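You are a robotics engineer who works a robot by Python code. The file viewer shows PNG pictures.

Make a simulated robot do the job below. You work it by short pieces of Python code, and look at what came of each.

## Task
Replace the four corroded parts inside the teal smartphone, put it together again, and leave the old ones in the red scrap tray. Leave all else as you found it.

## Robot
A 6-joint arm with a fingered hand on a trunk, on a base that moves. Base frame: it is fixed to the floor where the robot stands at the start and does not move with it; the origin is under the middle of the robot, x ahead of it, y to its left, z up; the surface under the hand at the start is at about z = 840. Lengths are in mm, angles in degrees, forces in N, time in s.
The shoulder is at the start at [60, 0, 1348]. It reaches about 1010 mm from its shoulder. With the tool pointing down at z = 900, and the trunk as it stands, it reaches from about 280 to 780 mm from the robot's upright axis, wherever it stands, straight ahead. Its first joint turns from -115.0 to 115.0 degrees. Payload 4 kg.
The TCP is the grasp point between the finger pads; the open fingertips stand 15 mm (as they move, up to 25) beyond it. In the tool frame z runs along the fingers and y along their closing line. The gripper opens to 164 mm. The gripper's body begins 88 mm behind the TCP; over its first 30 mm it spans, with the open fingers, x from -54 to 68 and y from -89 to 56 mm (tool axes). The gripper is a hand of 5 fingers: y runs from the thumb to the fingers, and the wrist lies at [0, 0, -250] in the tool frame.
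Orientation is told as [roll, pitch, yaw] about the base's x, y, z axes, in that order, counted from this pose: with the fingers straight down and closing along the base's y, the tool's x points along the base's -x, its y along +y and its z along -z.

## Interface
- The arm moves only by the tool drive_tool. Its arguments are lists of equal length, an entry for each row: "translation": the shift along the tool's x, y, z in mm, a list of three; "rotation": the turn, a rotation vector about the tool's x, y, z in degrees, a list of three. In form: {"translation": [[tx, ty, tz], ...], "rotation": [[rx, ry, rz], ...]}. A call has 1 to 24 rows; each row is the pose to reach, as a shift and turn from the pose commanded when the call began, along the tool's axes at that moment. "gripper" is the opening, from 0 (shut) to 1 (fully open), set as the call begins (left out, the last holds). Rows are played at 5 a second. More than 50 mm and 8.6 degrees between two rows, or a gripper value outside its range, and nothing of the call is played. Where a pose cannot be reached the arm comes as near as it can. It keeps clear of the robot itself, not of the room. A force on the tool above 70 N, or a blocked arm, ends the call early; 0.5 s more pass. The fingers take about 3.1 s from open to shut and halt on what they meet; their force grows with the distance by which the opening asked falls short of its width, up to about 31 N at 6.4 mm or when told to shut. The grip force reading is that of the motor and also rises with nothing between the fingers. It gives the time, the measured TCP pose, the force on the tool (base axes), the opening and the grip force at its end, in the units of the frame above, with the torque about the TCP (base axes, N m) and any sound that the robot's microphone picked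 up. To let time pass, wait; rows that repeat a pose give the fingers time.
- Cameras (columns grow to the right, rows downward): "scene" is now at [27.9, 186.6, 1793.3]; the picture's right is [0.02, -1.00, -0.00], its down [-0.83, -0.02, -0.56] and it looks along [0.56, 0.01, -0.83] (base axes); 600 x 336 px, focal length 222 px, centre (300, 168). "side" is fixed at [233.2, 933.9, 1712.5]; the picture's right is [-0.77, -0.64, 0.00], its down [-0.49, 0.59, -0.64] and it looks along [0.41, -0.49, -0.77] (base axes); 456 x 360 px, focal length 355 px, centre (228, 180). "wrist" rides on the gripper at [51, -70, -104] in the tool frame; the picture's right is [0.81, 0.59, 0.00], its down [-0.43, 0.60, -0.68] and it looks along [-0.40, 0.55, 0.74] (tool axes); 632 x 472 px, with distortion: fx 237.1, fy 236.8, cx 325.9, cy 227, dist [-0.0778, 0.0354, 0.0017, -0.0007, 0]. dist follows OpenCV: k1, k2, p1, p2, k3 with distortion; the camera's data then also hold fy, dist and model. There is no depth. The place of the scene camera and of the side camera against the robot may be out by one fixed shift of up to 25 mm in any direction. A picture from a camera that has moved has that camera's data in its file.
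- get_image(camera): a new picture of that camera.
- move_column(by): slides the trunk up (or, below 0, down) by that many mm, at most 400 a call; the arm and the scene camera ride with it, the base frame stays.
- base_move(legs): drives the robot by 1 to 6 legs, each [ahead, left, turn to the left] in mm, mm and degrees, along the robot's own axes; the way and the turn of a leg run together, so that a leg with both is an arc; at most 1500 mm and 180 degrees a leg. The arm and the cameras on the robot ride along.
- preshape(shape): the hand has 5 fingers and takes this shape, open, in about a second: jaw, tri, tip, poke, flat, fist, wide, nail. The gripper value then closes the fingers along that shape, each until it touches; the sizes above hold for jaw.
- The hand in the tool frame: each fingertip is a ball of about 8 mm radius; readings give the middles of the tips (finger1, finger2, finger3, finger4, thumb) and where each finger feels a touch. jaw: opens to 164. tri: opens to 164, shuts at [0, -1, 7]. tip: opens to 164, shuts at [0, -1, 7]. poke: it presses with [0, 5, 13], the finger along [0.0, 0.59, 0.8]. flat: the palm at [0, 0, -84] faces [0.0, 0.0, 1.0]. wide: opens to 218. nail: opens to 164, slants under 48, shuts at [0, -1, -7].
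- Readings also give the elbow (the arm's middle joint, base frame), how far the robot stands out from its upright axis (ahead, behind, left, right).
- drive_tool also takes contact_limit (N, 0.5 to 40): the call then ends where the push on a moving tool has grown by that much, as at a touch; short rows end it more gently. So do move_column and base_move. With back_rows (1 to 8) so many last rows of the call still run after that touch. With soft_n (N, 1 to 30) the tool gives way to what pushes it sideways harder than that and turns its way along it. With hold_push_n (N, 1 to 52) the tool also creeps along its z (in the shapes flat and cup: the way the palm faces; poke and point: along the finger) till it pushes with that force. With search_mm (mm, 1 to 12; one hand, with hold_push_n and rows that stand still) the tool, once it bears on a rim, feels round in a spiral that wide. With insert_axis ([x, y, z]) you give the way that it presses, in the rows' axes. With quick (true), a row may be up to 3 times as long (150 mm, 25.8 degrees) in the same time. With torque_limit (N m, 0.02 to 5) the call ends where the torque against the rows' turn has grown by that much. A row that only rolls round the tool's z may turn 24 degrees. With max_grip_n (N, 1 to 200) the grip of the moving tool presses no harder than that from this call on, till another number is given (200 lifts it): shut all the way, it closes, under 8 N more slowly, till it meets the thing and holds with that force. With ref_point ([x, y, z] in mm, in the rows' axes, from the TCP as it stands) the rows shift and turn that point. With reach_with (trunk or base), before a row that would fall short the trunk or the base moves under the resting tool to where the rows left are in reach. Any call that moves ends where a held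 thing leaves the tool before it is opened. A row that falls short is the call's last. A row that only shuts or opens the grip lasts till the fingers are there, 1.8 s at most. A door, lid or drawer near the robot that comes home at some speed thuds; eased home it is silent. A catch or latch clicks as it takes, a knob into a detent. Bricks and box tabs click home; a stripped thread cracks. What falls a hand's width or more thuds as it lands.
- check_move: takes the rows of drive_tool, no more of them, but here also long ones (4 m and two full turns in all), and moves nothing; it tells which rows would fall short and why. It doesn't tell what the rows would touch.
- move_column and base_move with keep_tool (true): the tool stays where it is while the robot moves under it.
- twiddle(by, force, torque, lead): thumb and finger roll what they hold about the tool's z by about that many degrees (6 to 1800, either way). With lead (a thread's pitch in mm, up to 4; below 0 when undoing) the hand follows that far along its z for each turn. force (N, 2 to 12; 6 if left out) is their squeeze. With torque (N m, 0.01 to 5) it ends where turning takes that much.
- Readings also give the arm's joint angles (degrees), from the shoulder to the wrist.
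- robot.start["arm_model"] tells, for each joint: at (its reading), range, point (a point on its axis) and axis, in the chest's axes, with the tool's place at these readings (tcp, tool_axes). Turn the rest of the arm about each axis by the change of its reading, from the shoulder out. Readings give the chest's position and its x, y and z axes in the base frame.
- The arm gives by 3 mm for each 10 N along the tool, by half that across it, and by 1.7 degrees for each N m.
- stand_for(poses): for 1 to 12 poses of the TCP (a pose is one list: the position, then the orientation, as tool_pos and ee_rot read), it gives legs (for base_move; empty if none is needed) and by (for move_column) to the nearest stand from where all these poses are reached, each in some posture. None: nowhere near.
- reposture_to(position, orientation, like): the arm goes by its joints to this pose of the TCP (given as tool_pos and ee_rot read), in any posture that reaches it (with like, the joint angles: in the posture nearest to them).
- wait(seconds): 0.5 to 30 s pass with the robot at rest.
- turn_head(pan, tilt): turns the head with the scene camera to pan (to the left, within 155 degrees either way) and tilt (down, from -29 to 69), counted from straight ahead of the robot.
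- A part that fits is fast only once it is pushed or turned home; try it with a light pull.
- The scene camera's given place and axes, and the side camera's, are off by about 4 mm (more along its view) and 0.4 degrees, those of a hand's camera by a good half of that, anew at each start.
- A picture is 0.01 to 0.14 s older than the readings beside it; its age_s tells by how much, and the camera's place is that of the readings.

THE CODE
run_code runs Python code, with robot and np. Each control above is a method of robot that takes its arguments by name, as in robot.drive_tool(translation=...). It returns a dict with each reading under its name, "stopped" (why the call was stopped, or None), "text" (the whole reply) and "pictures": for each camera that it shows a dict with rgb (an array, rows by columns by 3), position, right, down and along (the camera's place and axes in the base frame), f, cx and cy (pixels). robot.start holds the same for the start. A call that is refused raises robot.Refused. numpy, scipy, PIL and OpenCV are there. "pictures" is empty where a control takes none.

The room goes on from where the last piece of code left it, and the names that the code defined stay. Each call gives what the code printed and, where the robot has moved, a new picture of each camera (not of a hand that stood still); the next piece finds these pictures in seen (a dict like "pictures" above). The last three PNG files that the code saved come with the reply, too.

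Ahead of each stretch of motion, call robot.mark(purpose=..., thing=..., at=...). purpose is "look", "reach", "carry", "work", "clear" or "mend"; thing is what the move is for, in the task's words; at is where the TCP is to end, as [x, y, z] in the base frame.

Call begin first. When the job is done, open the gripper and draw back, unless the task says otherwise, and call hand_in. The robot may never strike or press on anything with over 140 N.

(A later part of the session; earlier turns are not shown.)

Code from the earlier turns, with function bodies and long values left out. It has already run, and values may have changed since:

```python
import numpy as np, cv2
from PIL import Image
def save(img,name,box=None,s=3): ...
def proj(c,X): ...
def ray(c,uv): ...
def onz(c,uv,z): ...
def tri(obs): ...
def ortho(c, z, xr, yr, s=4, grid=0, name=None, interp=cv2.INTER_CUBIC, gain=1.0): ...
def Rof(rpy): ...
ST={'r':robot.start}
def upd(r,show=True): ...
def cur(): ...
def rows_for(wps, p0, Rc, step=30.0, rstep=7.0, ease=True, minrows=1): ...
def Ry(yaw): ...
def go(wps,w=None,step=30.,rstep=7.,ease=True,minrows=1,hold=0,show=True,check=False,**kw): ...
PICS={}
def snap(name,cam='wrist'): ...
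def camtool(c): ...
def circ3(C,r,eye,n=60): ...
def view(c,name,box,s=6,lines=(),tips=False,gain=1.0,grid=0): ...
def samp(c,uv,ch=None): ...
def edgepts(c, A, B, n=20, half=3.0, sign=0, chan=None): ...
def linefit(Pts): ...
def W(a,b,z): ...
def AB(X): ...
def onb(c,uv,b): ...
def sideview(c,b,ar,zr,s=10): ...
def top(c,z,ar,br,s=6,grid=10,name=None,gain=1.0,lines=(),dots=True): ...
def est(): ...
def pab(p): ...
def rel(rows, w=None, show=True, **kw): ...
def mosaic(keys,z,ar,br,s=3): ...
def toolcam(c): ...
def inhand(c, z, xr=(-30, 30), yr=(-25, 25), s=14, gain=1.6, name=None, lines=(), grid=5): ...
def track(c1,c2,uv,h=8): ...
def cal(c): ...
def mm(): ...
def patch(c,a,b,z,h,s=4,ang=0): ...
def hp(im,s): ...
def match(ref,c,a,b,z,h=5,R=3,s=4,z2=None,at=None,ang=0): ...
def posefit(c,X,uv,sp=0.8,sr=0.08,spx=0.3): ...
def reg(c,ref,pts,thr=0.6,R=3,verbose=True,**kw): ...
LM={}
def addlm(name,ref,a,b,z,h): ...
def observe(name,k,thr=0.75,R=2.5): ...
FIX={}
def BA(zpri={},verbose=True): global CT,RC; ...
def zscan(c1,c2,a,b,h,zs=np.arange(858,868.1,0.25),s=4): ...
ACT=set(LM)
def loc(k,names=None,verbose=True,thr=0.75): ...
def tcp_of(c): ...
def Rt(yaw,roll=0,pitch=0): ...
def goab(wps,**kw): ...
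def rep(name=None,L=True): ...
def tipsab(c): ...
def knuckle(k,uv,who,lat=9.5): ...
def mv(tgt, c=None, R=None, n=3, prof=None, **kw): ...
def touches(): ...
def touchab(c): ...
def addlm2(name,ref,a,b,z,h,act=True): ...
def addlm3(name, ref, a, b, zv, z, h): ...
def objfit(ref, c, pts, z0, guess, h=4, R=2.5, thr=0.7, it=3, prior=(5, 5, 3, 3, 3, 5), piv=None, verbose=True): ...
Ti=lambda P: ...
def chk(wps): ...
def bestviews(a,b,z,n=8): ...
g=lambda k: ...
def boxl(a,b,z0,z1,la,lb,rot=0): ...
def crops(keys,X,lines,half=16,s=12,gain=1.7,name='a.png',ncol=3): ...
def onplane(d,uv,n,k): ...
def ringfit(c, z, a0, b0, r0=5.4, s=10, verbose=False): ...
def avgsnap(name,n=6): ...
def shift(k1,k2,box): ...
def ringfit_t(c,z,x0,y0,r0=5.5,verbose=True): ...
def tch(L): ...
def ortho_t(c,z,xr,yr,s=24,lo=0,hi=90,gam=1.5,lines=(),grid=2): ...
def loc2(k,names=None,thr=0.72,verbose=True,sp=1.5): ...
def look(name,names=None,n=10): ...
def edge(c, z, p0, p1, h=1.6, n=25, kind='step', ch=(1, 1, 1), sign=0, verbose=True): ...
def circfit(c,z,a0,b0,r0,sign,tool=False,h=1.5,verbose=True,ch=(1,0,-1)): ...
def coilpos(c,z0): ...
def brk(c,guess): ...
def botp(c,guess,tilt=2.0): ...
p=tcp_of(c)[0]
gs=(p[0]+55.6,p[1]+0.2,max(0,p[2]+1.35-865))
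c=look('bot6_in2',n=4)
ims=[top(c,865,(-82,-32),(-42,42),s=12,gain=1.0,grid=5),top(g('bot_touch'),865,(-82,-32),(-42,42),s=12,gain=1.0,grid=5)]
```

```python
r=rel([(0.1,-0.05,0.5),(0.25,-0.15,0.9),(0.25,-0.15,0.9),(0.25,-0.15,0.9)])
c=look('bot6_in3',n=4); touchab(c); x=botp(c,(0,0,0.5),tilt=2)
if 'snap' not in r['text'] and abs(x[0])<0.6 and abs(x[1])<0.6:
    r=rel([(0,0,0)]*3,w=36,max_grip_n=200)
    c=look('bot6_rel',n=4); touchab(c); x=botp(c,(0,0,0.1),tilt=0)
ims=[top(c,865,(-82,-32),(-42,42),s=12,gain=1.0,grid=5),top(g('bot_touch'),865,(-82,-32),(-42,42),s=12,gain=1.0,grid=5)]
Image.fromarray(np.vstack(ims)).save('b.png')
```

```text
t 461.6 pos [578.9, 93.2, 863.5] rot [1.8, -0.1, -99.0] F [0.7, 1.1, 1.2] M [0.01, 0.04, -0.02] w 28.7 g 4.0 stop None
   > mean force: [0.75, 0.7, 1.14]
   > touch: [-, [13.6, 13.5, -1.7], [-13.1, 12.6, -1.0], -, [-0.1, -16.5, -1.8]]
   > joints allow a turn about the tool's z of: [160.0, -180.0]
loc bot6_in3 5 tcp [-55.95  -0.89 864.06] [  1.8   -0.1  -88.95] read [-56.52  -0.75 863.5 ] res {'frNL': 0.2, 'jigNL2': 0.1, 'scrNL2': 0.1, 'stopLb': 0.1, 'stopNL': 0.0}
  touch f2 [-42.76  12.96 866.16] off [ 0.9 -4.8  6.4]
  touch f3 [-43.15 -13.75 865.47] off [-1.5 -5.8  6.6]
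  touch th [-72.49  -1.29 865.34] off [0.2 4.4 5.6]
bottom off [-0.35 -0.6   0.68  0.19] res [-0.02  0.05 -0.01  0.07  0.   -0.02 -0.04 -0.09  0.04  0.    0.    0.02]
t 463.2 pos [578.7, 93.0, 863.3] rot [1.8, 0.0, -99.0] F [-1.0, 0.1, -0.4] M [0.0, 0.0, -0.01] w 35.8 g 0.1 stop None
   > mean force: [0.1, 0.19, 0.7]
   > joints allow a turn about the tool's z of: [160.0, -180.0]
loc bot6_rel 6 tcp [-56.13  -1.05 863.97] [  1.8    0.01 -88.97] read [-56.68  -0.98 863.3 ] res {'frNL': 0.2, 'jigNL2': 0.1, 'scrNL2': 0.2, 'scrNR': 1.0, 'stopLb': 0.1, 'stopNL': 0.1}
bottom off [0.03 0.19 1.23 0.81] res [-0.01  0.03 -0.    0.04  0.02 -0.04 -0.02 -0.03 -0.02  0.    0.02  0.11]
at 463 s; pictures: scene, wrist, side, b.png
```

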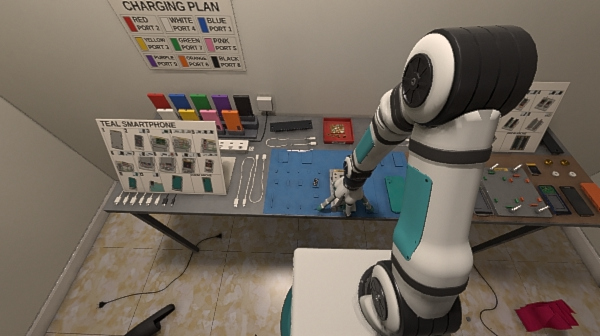

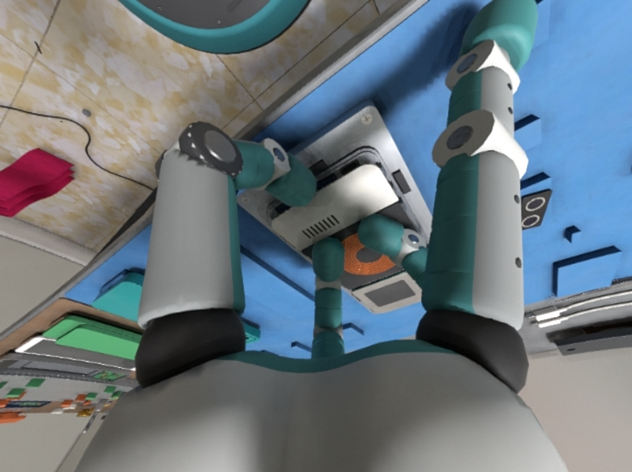

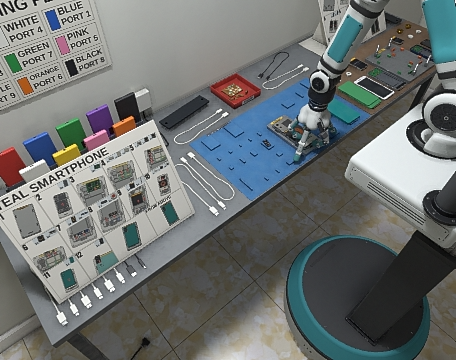

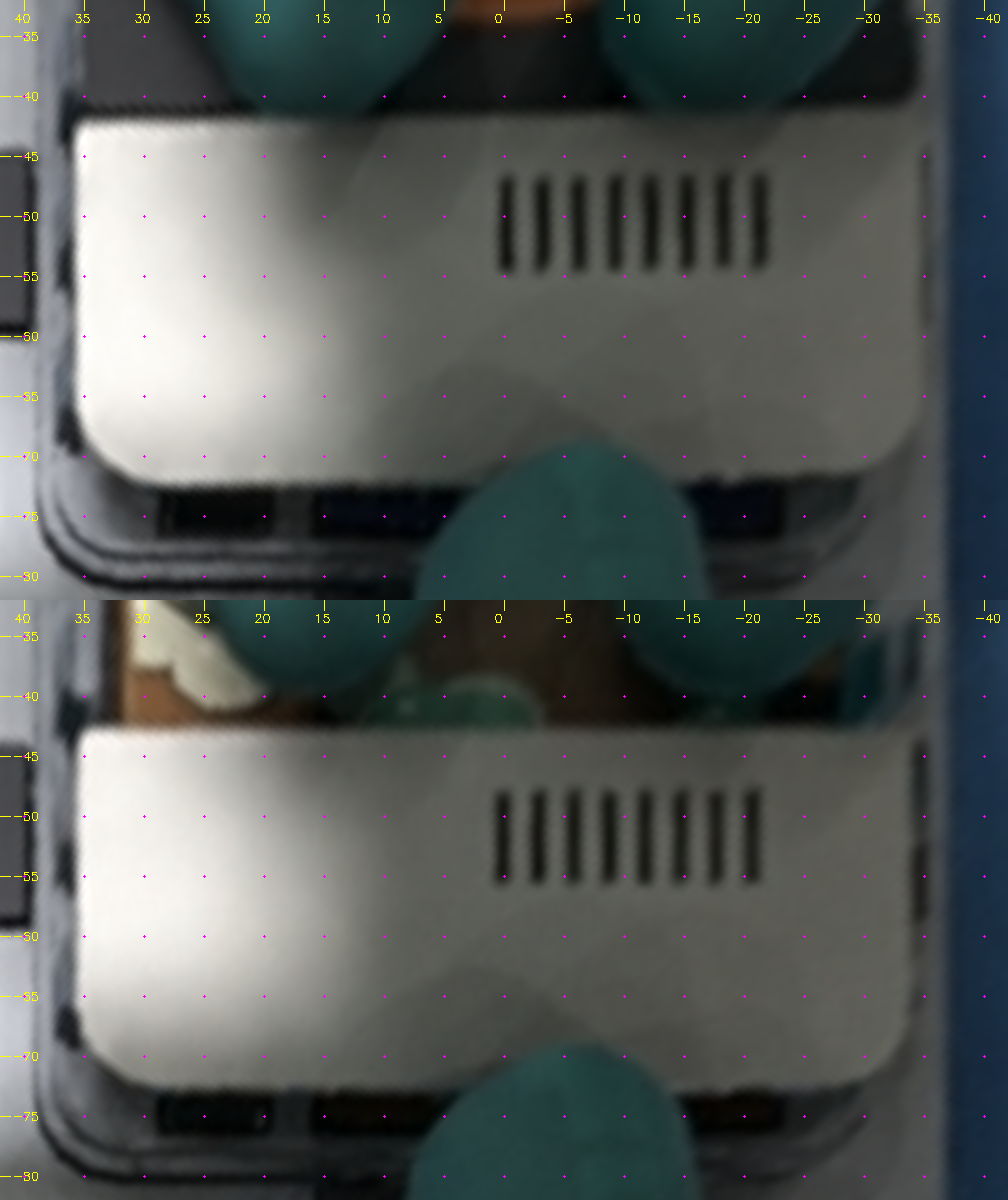

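```python
ims=[top(g(k),864.2,(-72,-30),(28,42),s=20,gain=1.1,grid=5) for k in ['in3','coil6_pull','nspk_over','in2','bot_touch']]
A=np.hstack(ims)
ims=[top(g(k),864.2,(-72,-30),(-42,-28),s=20,gain=1.4,grid=5) for k in ['in3','in1b','brd_above','in2','bot_touch']]
Image.fromarray(A).save('a.png'); Image.fromarray(np.hstack(ims)).save('b.png')
for k in ['in3','coil6_pull','nspk_over','in2','bot_touch','in1b','brd_above']: print(k,pab(g(k)['position']))
c=FIX['bot6_rel']; ref=FIX['bot_touch']
for p0,p1,gs,kd in [((-42.75,33),(-42.75,22),(0.8,0),'step'),((-42.75,6),(-42.75,-8),(1.2,0),'step'),((-42.75,-24),(-42.75,-31),(1.5,0),'step'),((-72.8,27),(-72.8,8),(0.5,0),'step'),((-72.8,-17),(-72.8,-25),(0.9,0),'step'),((-45,35.6),(-65,35.6),(0,0.1),'step'),((-45,-34),(-57,-34),(0,-0.8),'step'),((-49.3,0.1),(-54.3,0.1),(1,-0.3),'dark'),((-49.3,-20.7),(-54.3,-20.7),(1,-0.6),'dark')]:
    e=edge(ref,865,p0,p1,h=1.1,n=11,verbose=False,kind=kd); f=edge(c,865,np.add(p0,gs),np.add(p1,gs),h=1.1,n=11,verbose=False,kind=kd); print(np.round(e[0],2),np.round(e[1],2),'->',np.round(f[0],2),np.round(f[1],2))
```

```text
in3 [ -81.54   19.07 1003.99]
coil6_pull [-71.22  49.7  984.08]
nspk_over [-118.3    35.01  973.21]
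in2 [  37.86   70.41 1006.18]
bot_touch [-123.24   48.4   966.85]
in1b [ -48.16  -66.42 1000.06]
brd_above [-136.41   43.56  974.81]
[-42.84  33.  ] [-42.75  22.  ] -> [-42.16  33.  ] [-42.  22.]
[-42.87   6.  ] [-42.77  -8.  ] -> [-41.75   6.  ] [-41.47  -8.  ]
[-42.63 -24.  ] [-42.65 -31.  ] -> [-41.26 -24.  ] [-40.88 -31.  ]
[-72.76  27.  ] [-72.94   8.  ] -> [-72.42  27.  ] [-72.34   8.  ]
[-73.13 -17.  ] [-72.86 -25.  ] -> [-72.01 -17.  ] [-71.63 -25.  ]
[-45.    35.51] [-65.    35.64] -> [-45.    35.72] [-65.    35.62]
[-45.   -33.95] [-57.   -33.96] -> [-45.   -34.56] [-57.   -34.59]
[-49.3    0.07] [-54.3   0.1] -> [-48.3   -0.21] [-53.3  -0.2]
[-49.3  -20.68] [-54.3  -20.67] -> [-48.3  -21.32] [-53.3  -21.32]
at 463 s; pictures: a.png, b.png
```

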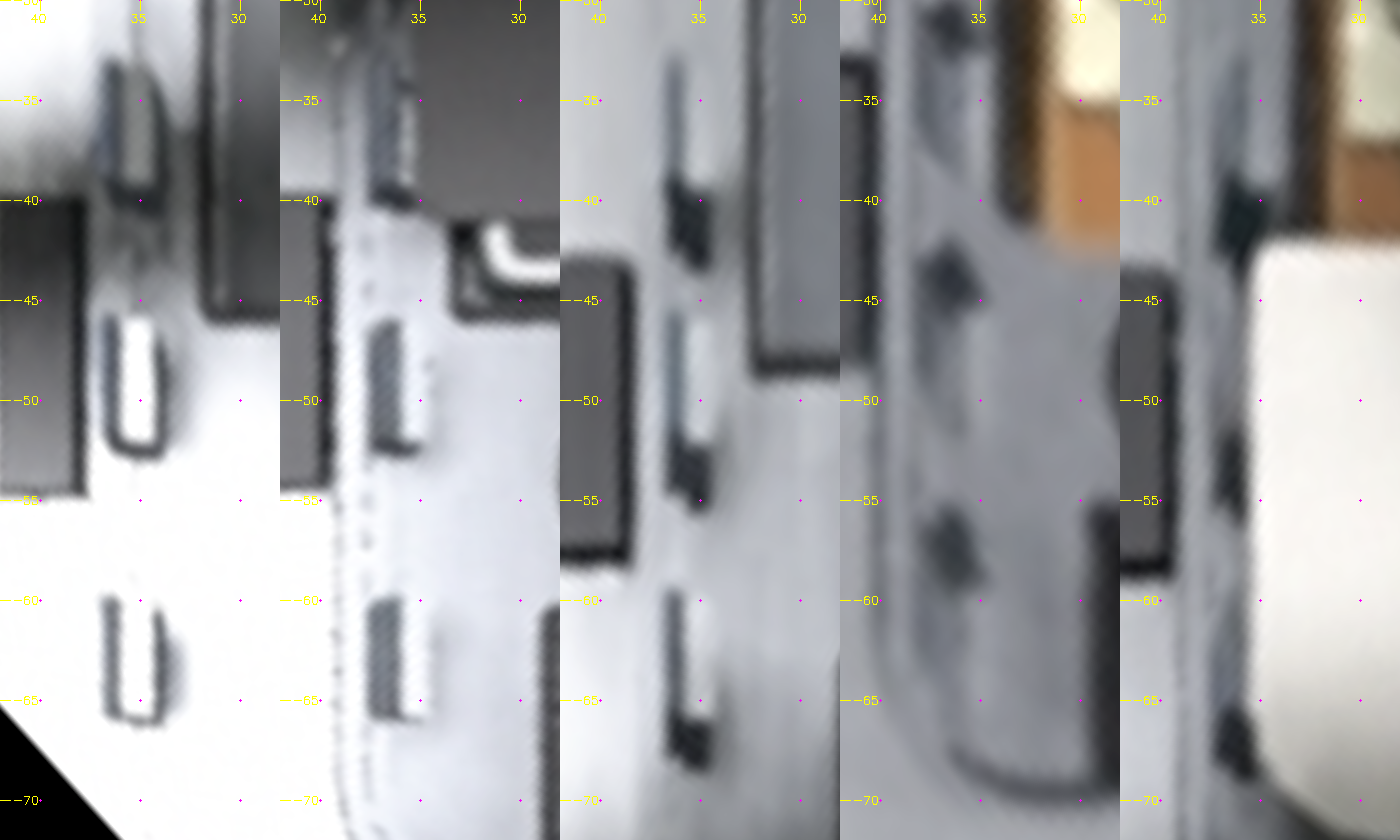

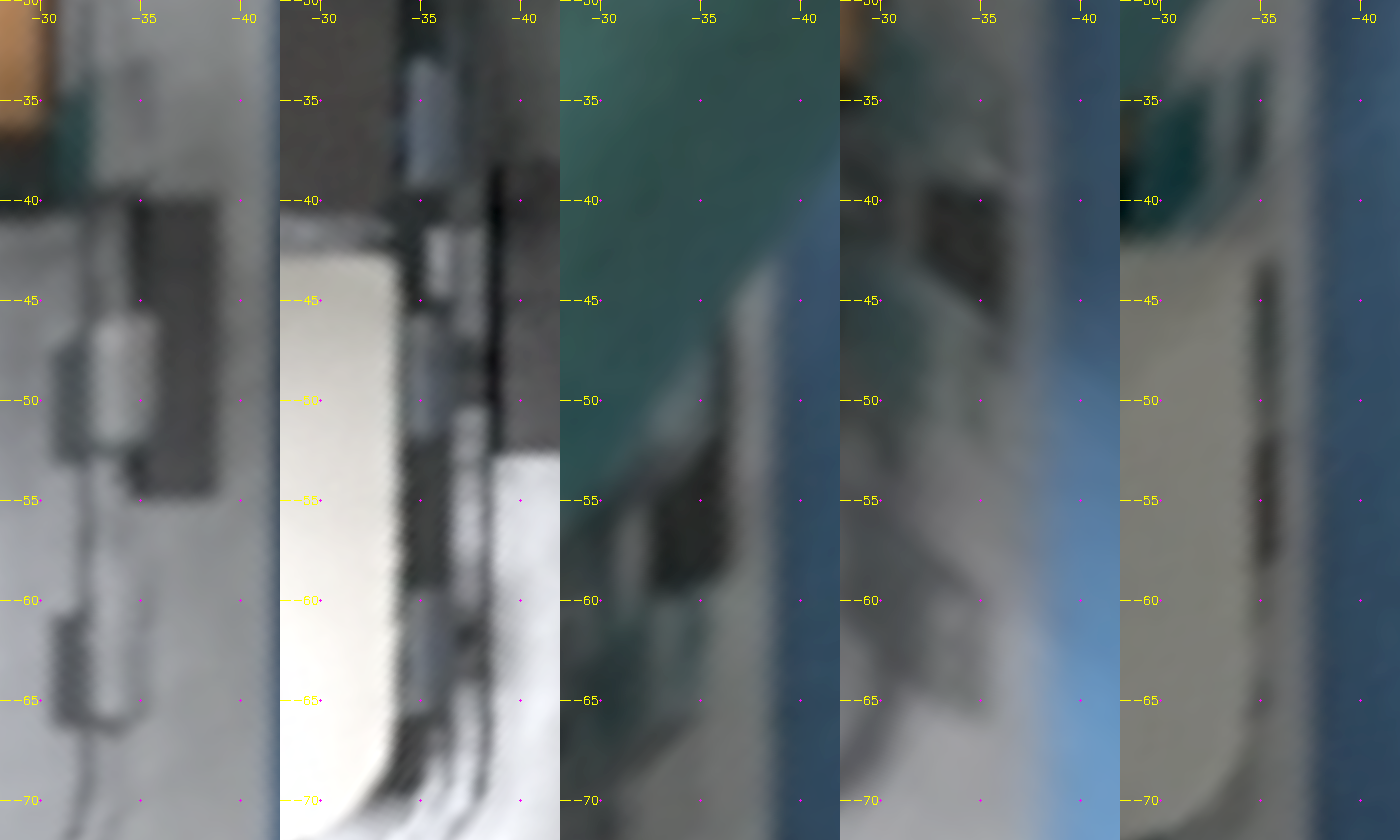

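```python
c=g('bot6_rel')
Image.fromarray(cv2.resize(c['rgb'],None,fx=2,fy=2,interpolation=cv2.INTER_CUBIC)).save('w.png')
top(c,865,(-85,-25),(-50,50),s=10,grid=10,name='t.png',gain=1.3)
```

```text
at 463 s; pictures: w.png, t.png
```

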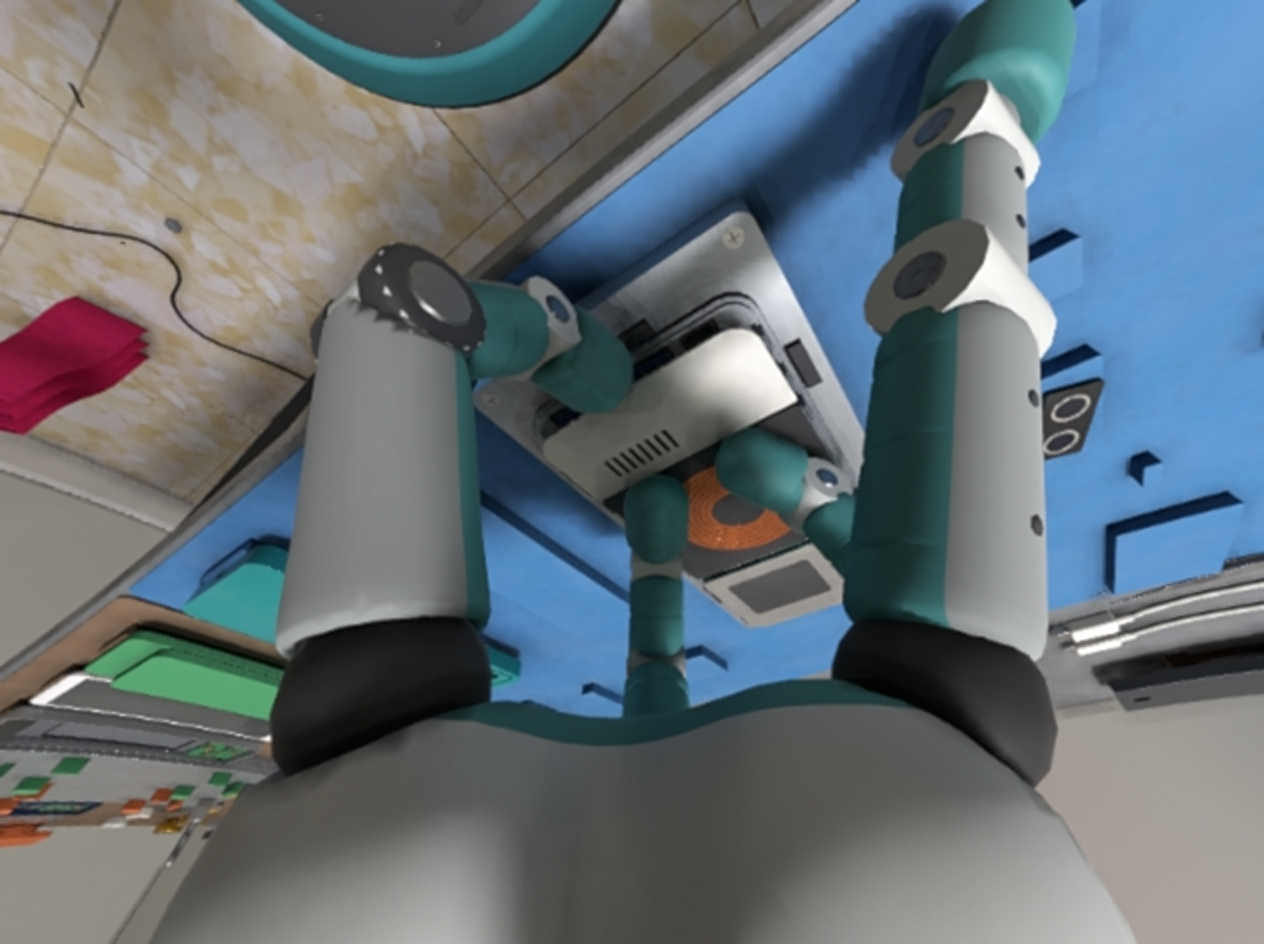

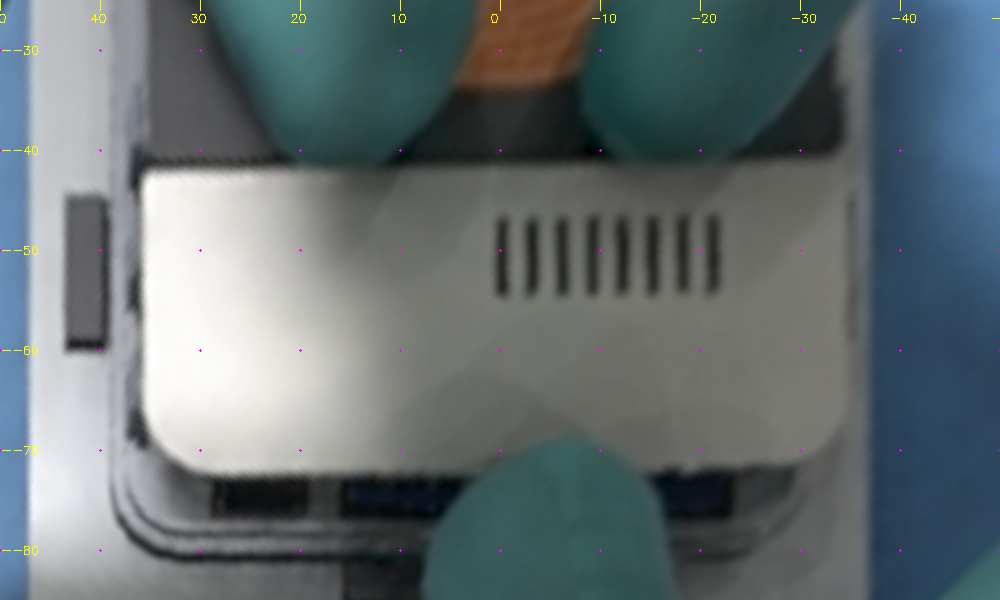

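```python
print([k for k in FIX.keys()])
r=g('bot_touch')
a1=top(r,865,(-85,-25),(-50,50),s=10,grid=10,gain=1.3)
a2=top(c,865,(-85,-25),(-50,50),s=10,grid=10,gain=1.3)
Image.fromarray(np.vstack([a1,a2])).save('t.png')
print(tcp_of(r),tcp_of(c), pab(r['position']), pab(c['position']))
print(ST['r']['text'])
```

```text
['coil_above', 'coil_down', 'coil_grip', 'coil_loose', 'coil_loose2', 'coil_pull', 'coil_pull2', 'cover_pull3', 'in1a', 'in1b', 'w4', 'coil2_above', 'coil2_touch', 'coil2_up', 'coil2_touch2', 'coil2_grip', 'coil3_above', 'coil3_touch', 'coil3_grip', 'coil4_open', 'coil4_above', 'coil5_above', 'coil5_above2', 'coil5_touch', 'coil5_grip', 'coil5_up', 'top_above', 'top_ref', 'top_touch', 'top_grip', 'top_pull', 'top2_above', 'top2_touch', 'top2_grip', 'top2_up', 'top_overpad', 'bot_above', 'bot_touch', 'bot_grip', 'bot_pull', 'bot2_above', 'bot2_touch', 'bot2_grip', 'bot2_up', 'in2', 'bot_parked', 'bot_overpad', 'top_parked', 'bat_above', 'bat_touch', 'bat_grip', 'bat_pull', 'bat2_above', 'bat2_touch', 'bat2_grip', 'bat2_up', 'cam_above', 'cam_touch', 'cam_grip', 'cam_pull', 'cam2_above', 'cam2_touch', 'cam2_touch2', 'cam2_grip', 'cam2_pull', 'cam_overtray', 'fall1', 'fall2', 'fall3', 'fall4', 'fall5', 'fall6', 'spk_above', 'spk_above2', 'spk_touch', 'spk_grip0', 'spk_grip', 'spk_pull', 'brd_above', 'brd_touch', 'brd_grip0', 'brd_grip', 'brd_pull', 'ncam_above', 'ncam_over', 'ncam_low3', 'ncam_low4', 'ncam_low5', 'ncam_pull', 'ncam_pull2', 'ncam_rel', 'nbrd_above', 'nbrd_over', 'nbrd_low', 'nbrd_in', 'nbrd_in2', 'nbrd_pull', 'nspk_above', 'nspk_touch', 'nspk_over', 'nspk_low', 'nspk_in', 'nspk_in2', 'nspk_in3', 'nspk_pull', 'in3', 'nbat_over', 'nbat_low', 'nbat_in', 'nbat_pull', 'coil6_above', 'coil6_over', 'coil6_low', 'coil6_in', 'coil6_pull', 'top6_above',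 'top7_over', 'top7_low', 'top7_in', 'top7_pull', 'bot6_above', 'bot6_over', 'bot6_low', 'bot6_low2', 'bot6_in', 'bot6_in2', 'bot6_in3', 'bot6_rel']
(array([-53.59,  -1.29, 863.15]), array([  0.2 ,  -0.09, -90.25])) (array([-56.13,  -1.05, 863.97]), array([  1.8 ,   0.01, -88.97])) [-123.24   48.4   966.85] [-129.73   46.86  965.77]
time: 463.2
tool_pos: [578.7, 93.0, 863.3]
ee_rot: [1.8, 0.0, -99.0]
force: [-1.0, 0.1, -0.4]
mean force: [0.1, 0.19, 0.7]
moment: [0.0, 0.0, -0.01]
width: 35.8
grasp_force: 0.1
shape: nail
fingertips: [[95.2, -31.1, 2.9], [15.6, 21.7, -8.2], [-15.2, 20.9, -7.5], [-99.0, -32.2, 0.9], [-0.2, -25.7, -7.4]]
joint angles: [-6.1, 26.7, 0.0, 138.8, -0.3, 12.6, 5.9]
elbow: [430.5, 98.4, 1495.5]
joints allow a turn about the tool's z of: [160.0, -180.0]
trunk travel left (down, up): [-727.0, 263.0]
robot x, y, heading: [178.6, 124.4, -9.3]
stands out: [468.0, 335.0, 314.0, 308.0]
chest position: [179.4, 124.0, 1198.4]
chest axes: [[0.9862, -0.1653, -0.0011], [0.1653, 0.9862, -0.001], [0.0012, 0.0008, 1.0]]
head pan, tilt: [1.1, 55.8]
at 463 s; pictures: t.png
```

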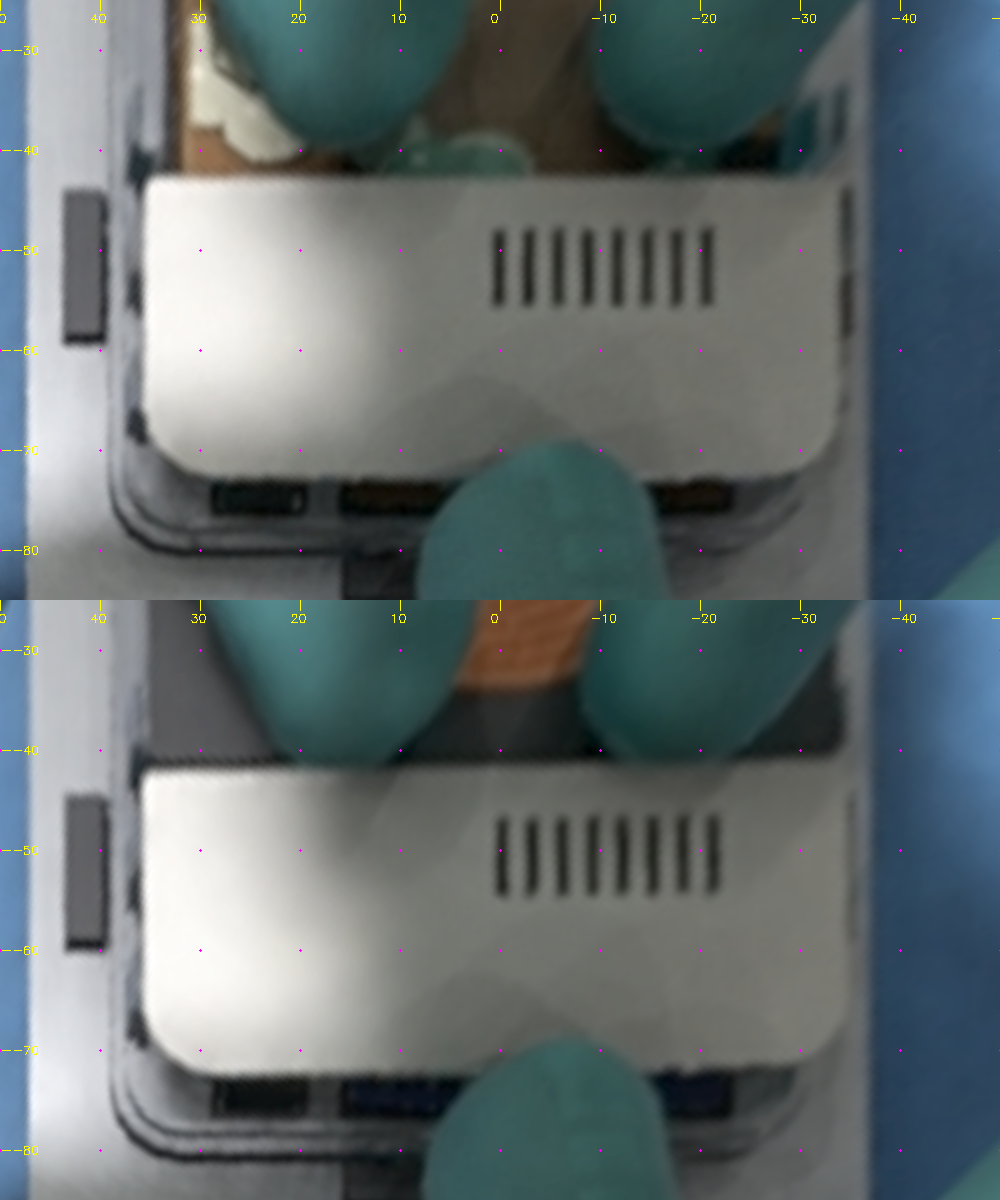

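```python
robot.mark(purpose='clear',thing='bottom plate',at=W(-56.3,0.5,872).tolist())
r=rel([(0,0,0.3),(0,0,0.6),(0,0,1.5),(0,0.5,4),(0,1.2,7),(0,1.5,8),(0,1.5,8),(0,1.5,8)],w=43,max_grip_n=200)
c=look('bot7_above')
botp(c,(0,0,0.5),tilt=0)
a1=top(g('bot_touch'),865,(-85,-25),(-50,50),s=10,grid=10,gain=1.3)
a2=top(c,865,(-85,-25),(-50,50),s=10,grid=10,gain=1.3)
Image.fromarray(np.vstack([a1,a2])).save('t.png')
```

```text
t 465.5 pos [579.9, 94.4, 870.7] rot [1.8, 0.0, -99.0] F [-0.2, 0.1, -0.1] M [-0.01, -0.02, -0.01] w 43.2 g 0.0 stop None
   > mean force: [0.01, 0.05, -0.12]
   > joints allow a turn about the tool's z of: [160.0, -180.0]
loc bot7_above 6 tcp [-55.13   0.7  870.91] [  1.8    0.01 -88.98] read [-55.74   0.61 870.7 ] res {'frNL': 0.2, 'jigNL2': 0.3, 'scrNL2': 0.0, 'scrNR': 0.6, 'stopLb': 0.1, 'stopNL': 0.1}
bottom off [0.08 0.2  0.95 0.59] res [ 0.01  0.01  0.02  0.03 -0.02 -0.   -0.02 -0.04 -0.    0.04 -0.01  0.05]
at 466 s; pictures: scene, wrist, side, t.png
```

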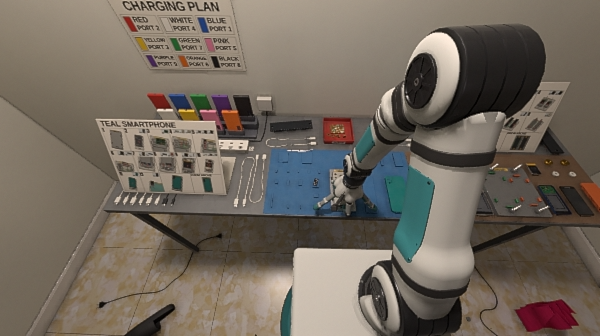

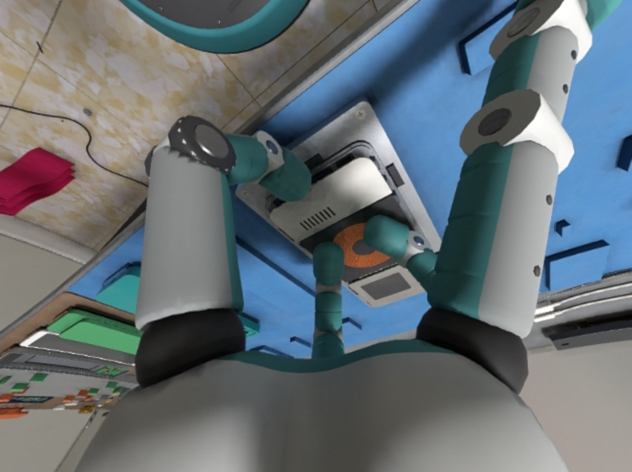

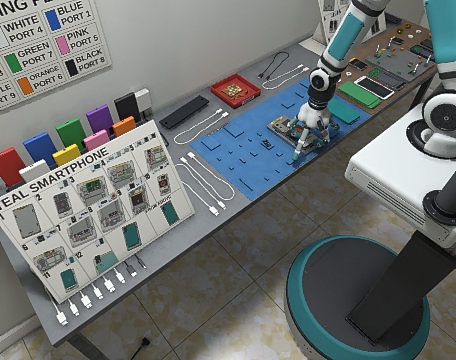

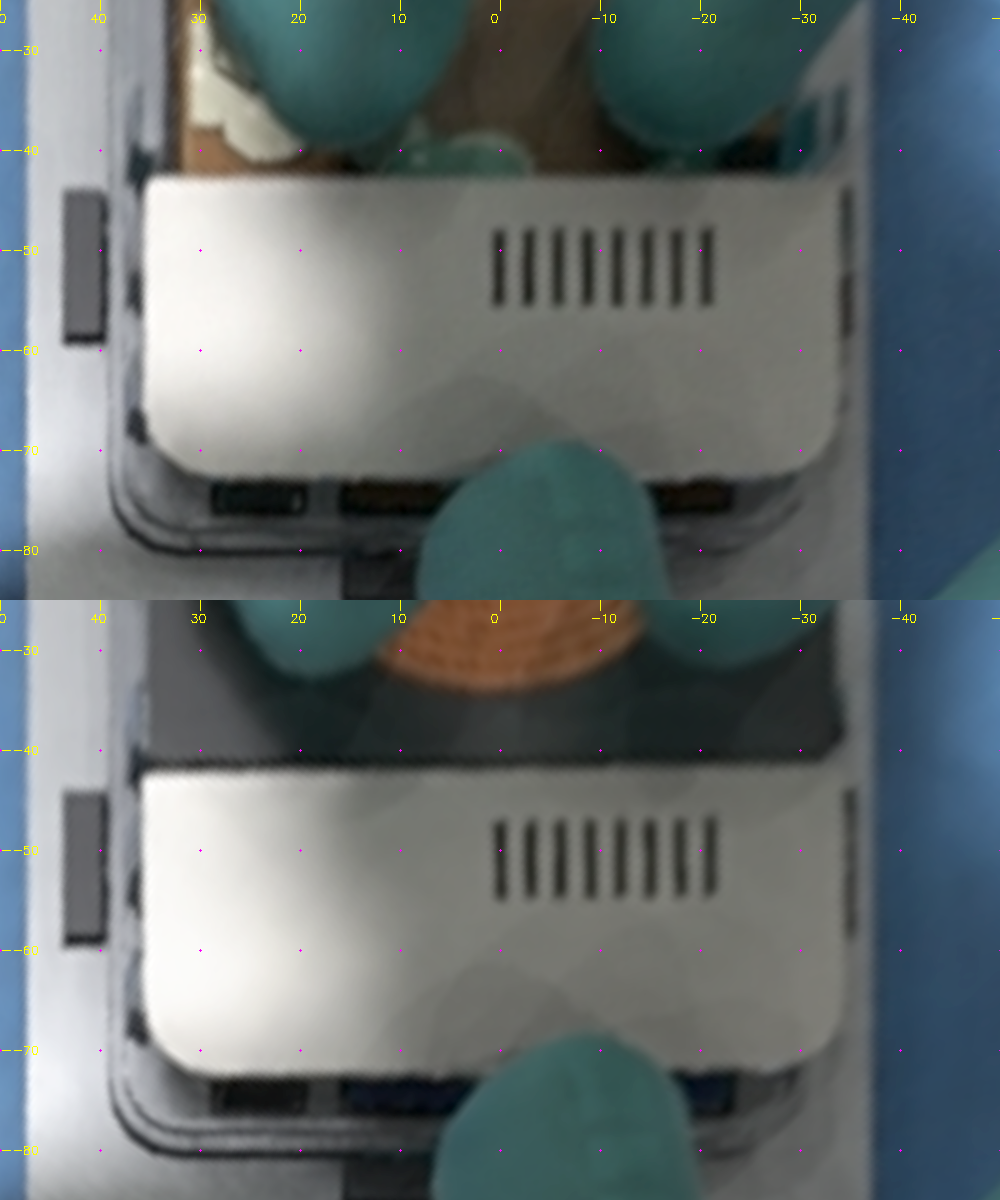

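```python
robot.mark(purpose='work',thing='bottom plate (press home)',at=W(-56.7,0.8,864).tolist())
r=mv((-56.7,0.8,868.5),c=c,R=Rt(-89,0),prof=[(0.3,0),(0.6,0),(1,0.3),(1,0.7),(1,1)],w=7)
r=rel([(0,0,-1),(0,0,-2),(0,0,-3),(0,0,-4),(0,0,-5),(0,0,-6),(0,0,-7)],contact_limit=8)
c=look('bot7_press')
touchab(c)
botp(c,(0,0,0.5),tilt=0)
a1=top(g('bot_touch'),865,(-85,-25),(-50,50),s=10,grid=10,gain=1.3)
a2=top(c,865,(-85,-25),(-50,50),s=10,grid=10,gain=1.3)
Image.fromarray(np.vstack([a1,a2])).save('t.png')
```

```text
cmd d [-1.57  0.1  -2.41]
t 467.0 pos [577.7, 96.4, 869.3] rot [0.3, -0.1, -99.0] F [0.0, -0.8, 0.7] M [-0.03, -0.03, 0.02] w 7.9 g 0.0 stop None
   > joints allow a turn about the tool's z of: [160.0, -180.0]
t 469.3 pos [576.9, 94.5, 864.5] rot [0.3, -0.1, -99.0] F [-1.1, -0.4, 3.3] M [0.02, 0.01, -0.04] w 7.5 g 0.1 stop stopped in row 7: the force on the tool changed by as much as was asked; the commanded pose now lies on the row's line, as far along as the tool got
   > touch: [-, [3.9, 8.7, -3.3], -, -, [-0.2, -12.2, -0.1]]
   > joints allow a turn about the tool's z of: [160.0, -180.0]
   > heard: snap
   > stopped in row 7: the force on the tool changed by as much as was asked; the commanded pose now lies on the row's line, as far along as the tool got
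loc bot7_press 5 tcp [-57.26   0.46 864.95] [  0.3   -0.1  -88.96] read [-58.71   0.19 864.5 ] res {'frNL': 0.2, 'jigNL2': 0.3, 'scrNL2': 0.0, 'stopLb': 0.0, 'stopNL': 0.1}
  touch f2 [-48.65   4.52 868.29] off [-3.5 -0.1  3.7]
  touch th [-69.46   0.04 864.98] off [-0.6 -0.1  7.2]
bottom off [ 0.64 -0.03  0.4   2.73] res [-0.05  0.11  0.02  0.18 -0.13  0.05 -0.31 -0.03 -0.01]
at 469 s; pictures: scene, wrist, side, t.png
```

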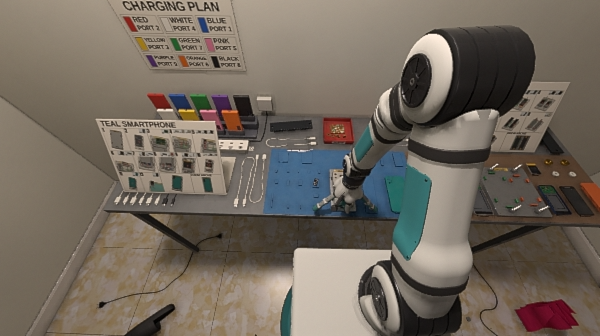

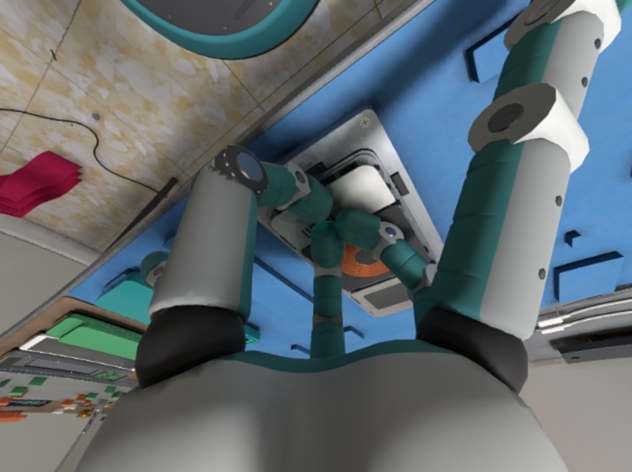

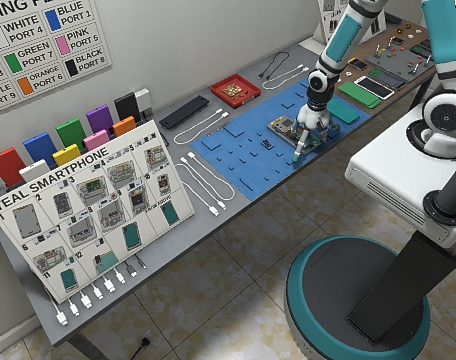

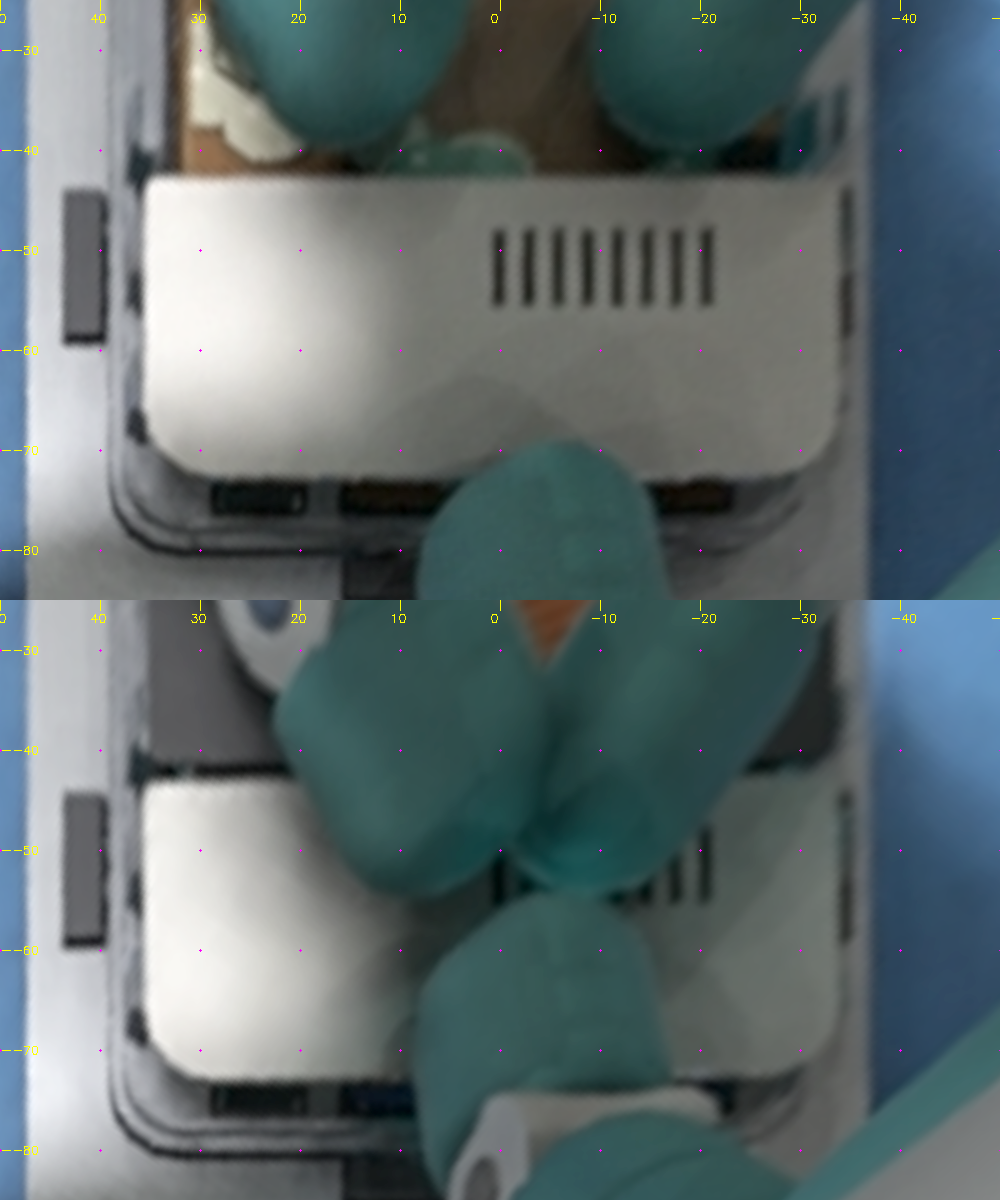

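```python
ks=['cover_above2', 'cover_down2', 'cover_grip2', 'cover_pull3', 'cover_onpad', 'cover_left']
for k in ['cover_grip','cover_pull','bump_above','bump_touch','bump_grip','bump_released']+ks+['cover_pull2','cover_overpad','cover_released']:
    print(k,*tcp_of(cal(k)),np.round(PICS[k]['tips'],1).tolist())
im=np.vstack([np.hstack([PICS[k]['rgb'] for k in ks[i:i+2]]) for i in (0,2,4)])
Image.fromarray(im).save('w.png')
print(sorted(ACT)); print({k:np.round(v['X'],1).tolist() for k,v in LM.items()})
```

```text
cover_grip [ -0.08   3.98 870.9 ] [-0.1   0.2  -0.25] [[100.9, -32.5, -0.9], [24.8, 39.8, 6.3], [-24.9, 40.9, 6.0], [-100.9, -33.4, -1.2], [0.3, -44.5, 7.3]]
cover_pull [  2.85   6.93 880.1 ] [-0.1   0.   -0.15] [[89.4, -28.9, 5.2], [21.8, 35.0, 6.4], [-22.2, 34.9, 6.4], [-90.3, -29.2, 4.7], [0.5, -19.6, -5.8]]
bump_above [ 57.71  25.19 885.7 ] [0.   0.1  0.05] [[110.5, -35.7, -8.5], [13.2, 18.1, -7.8], [-12.8, 18.2, -8.0], [-111.6, -35.9, -9.0], [0.2, -22.0, -6.7]]
bump_touch [ 54.91  27.23 865.8 ] [0.   0.1  0.05] [[110.9, -35.9, -9.3], [13.2, 18.1, -7.8], [-12.8, 18.2, -8.0], [-113.0, -37.1, -11.0], [0.2, -22.1, -7.0]]
bump_grip [ 54.78  27.41 866.3 ] [0.   0.6  0.15] [[106.2, -34.5, -5.3], [10.1, 15.2, -7.2], [-9.9, 14.8, -6.3], [-102.8, -32.4, -1.9], [0.5, -17.4, -7.1]]
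bump_released [ 29.49 108.74 851.5 ] [-0.3  -0.1   0.05] [[111.9, -36.6, -9.3], [13.3, 17.4, -8.0], [-12.8, 17.7, -7.1], [-112.4, -36.0, -10.2], [-0.1, -21.9, -7.2]]
cover_above2 [  0.14   2.19 893.7 ] [-0.    0.1   0.15] [[112.0, -35.9, -9.5], [31.3, 45.0, 7.6], [-31.5, 44.4, 6.8], [-112.4, -36.0, -10.2], [-0.6, -55.0, 6.3]]
cover_down2 [  0.76   4.43 869.6 ] [-0.1   0.1   0.05] [[112.0, -35.9, -9.5], [32.5, 44.7, 7.1], [-32.1, 45.1, 6.4], [-112.4, -36.0, -10.2], [-0.6, -55.0, 6.3]]
cover_grip2 [  0.53   4.59 869.1 ] [-0.1   0.1   0.05] [[102.3, -32.4, -1.5], [26.4, 39.2, 5.2], [-25.7, 38.9, 6.2], [-98.1, -32.2, 1.0], [0.8, -45.7, 6.4]]
cover_pull3 [  0.95   5.07 881.7 ] [0.   0.1  0.05] [[98.3, -32.5, 0.4], [27.0, 38.3, 6.1], [-27.1, 38.4, 5.6], [-94.7, -30.8, 3.1], [-0.2, -47.9, 6.1]]
cover_onpad [ -13.02 -211.79  861.9 ] [-0.1   0.1   0.05] [[98.3, -32.5, 0.4], [28.7, 37.6, 6.0], [-28.9, 36.7, 6.8], [-94.7, -30.8, 3.1], [0.8, -49.0, 6.0]]
cover_left [ -14.27 -211.61  889.4 ] [-0.1   0.1   0.05] [[111.9, -36.4, -9.8], [33.2, 44.9, 6.4], [-32.6, 44.8, 7.7], [-113.3, -36.9, -10.6], [-0.2, -56.9, 6.2]]
cover_pull2 [  0.27   4.34 870.7 ] [-0.1   0.2   0.15] [[97.9, -32.0, 1.7], [27.5, 39.0, 6.1], [-27.1, 38.4, 5.6], [-94.7, -30.8, 3.1], [0.0, -47.5, 5.6]]
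cover_overpad [ -17.68 -212.42  868.7 ] [-0.    0.2   0.05] [[98.3, -32.5, 0.4], [27.8, 36.1, 5.7], [-28.9, 36.7, 6.8], [-94.7, -30.8, 3.1], [0.8, -49.0, 6.0]]
cover_released [ -12.64 -213.35  862.4 ] [-0.    0.2   0.05] [[111.9, -36.4, -9.8], [33.2, 44.9, 6.4], [-32.6, 44.8, 7.7], [-112.4, -34.7, -10.1], [-0.2, -56.9, 6.2]]
['cam2', 'coilC', 'coin', 'coin2', 'con', 'ear', 'fcam', 'frFL', 'frNL', 'jack', 'jigNL2', 'lab1', 'lab2', 'labC', 'o_brd', 'o_ear', 'o_fc', 'o_lab', 'o_lab2', 'o_sh', 'per', 'pkNL', 'scrFL', 'scrNL2', 'scrNR', 'shA', 'spkL', 'stopFL', 'stopFL2', 'stopLb', 'stopNL', 'stopNR', 'stopR']
{'sqa': [61.7, 8.5, 865.0], 'sqb': [61.6, -26.4, 865.0], 'sqc': [32.8, 8.4, 865.0], 'sqd': [32.7, -26.5, 865.2], 'g1': [-51.9, -1.1, 865.1], 'g8': [-51.9, -19.1, 865.2], 'h2': [47.9, 25.1, 865.0], 'h1': [63.8, 25.0, 865.2], 'lab1': [87.0, 18.0, 853.8], 'lab2': [87.0, 0.0, 853.8], 'scrNL': [-86.3, 41.9, 853.0], 'scrNR': [-86.0, -39.5, 853.8], 'labL': [91.4, 28.2, 854.7], 'stopN': [-79.9, 12.9, 856.8], 'stopN2': [-80.2, -9.5, 855.5], 'stopR': [-51.0, -40.6, 855.4], 'jigNL': [-90.0, 45.9, 853.6], 'bt1': [-6.0, 21.0, 862.9], 'bt2': [-30.0, -15.0, 862.9], 'bt3': [-28.0, 14.0, 862.9], 'bt4': [-17.0, -4.0, 862.9], 'bt5': [6.0, 17.0, 862.9], 'scrNL2': [-85.9, 41.3, 853.8], 'scrNR2': [-85.9, -40.4, 853.8], 'stopLa': [-53.1, 41.2, 856.5], 'stopLb': [-38.3, 41.7, 857.0], 'frNL': [-73.4, 34.8, 856.0], 'stopNL': [-81.3, 12.2, 856.0], 'jigNL2': [-89.4, 45.5, 853.8], 'cam2': [47.4, 25.5, 863.5], 'per': [33.3, 25.3, 861.5], 'con': [38.0, -21.9, 860.6], 'shA': [43.0, -12.7, 861.6], 'ear': [71.3, 0.4, 860.8], 'fcam': [70.8, -18.2, 860.8], 'scrFL': [89.6, 41.0, 853.8], 'stopFLa': [55.1, 43.2, 856.5], 'labC': [89.8, 25.9, 853.9], 'frFL': [75.3, 36.0, 856.0], 'coin': [-54.7, 23.1, 860.5], 'spkN1':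 [122.7, -37.8, 846.7], 'spkN2': [144.6, -28.3, 846.7], 'jack': [-66.3, 22.6, 861.3], 'coin2': [-52.8, 20.6, 860.7], 'stopNR': [-80.4, -9.7, 856.3], 'pkNL': [-43.9, 33.6, 858.0], 'o_ear': [71.4, 4.3, 860.8], 'o_brd': [63.9, 10.6, 859.5], 'o_lab': [90.6, 9.2, 853.8], 'o_lab2': [90.6, -11.6, 853.8], 'o_fc': [71.6, -21.1, 861.0], 'o_sh': [44.9, -10.5, 861.8], 'coilC': [-10.4, 0.6, 865.2], 'spkL': [-52.4, 0.0, 862.3], 'stopFL': [43.0, 41.5, 857.5], 'stopFL2': [50.0, 42.0, 857.5]}
at 469 s; pictures: w.png
```

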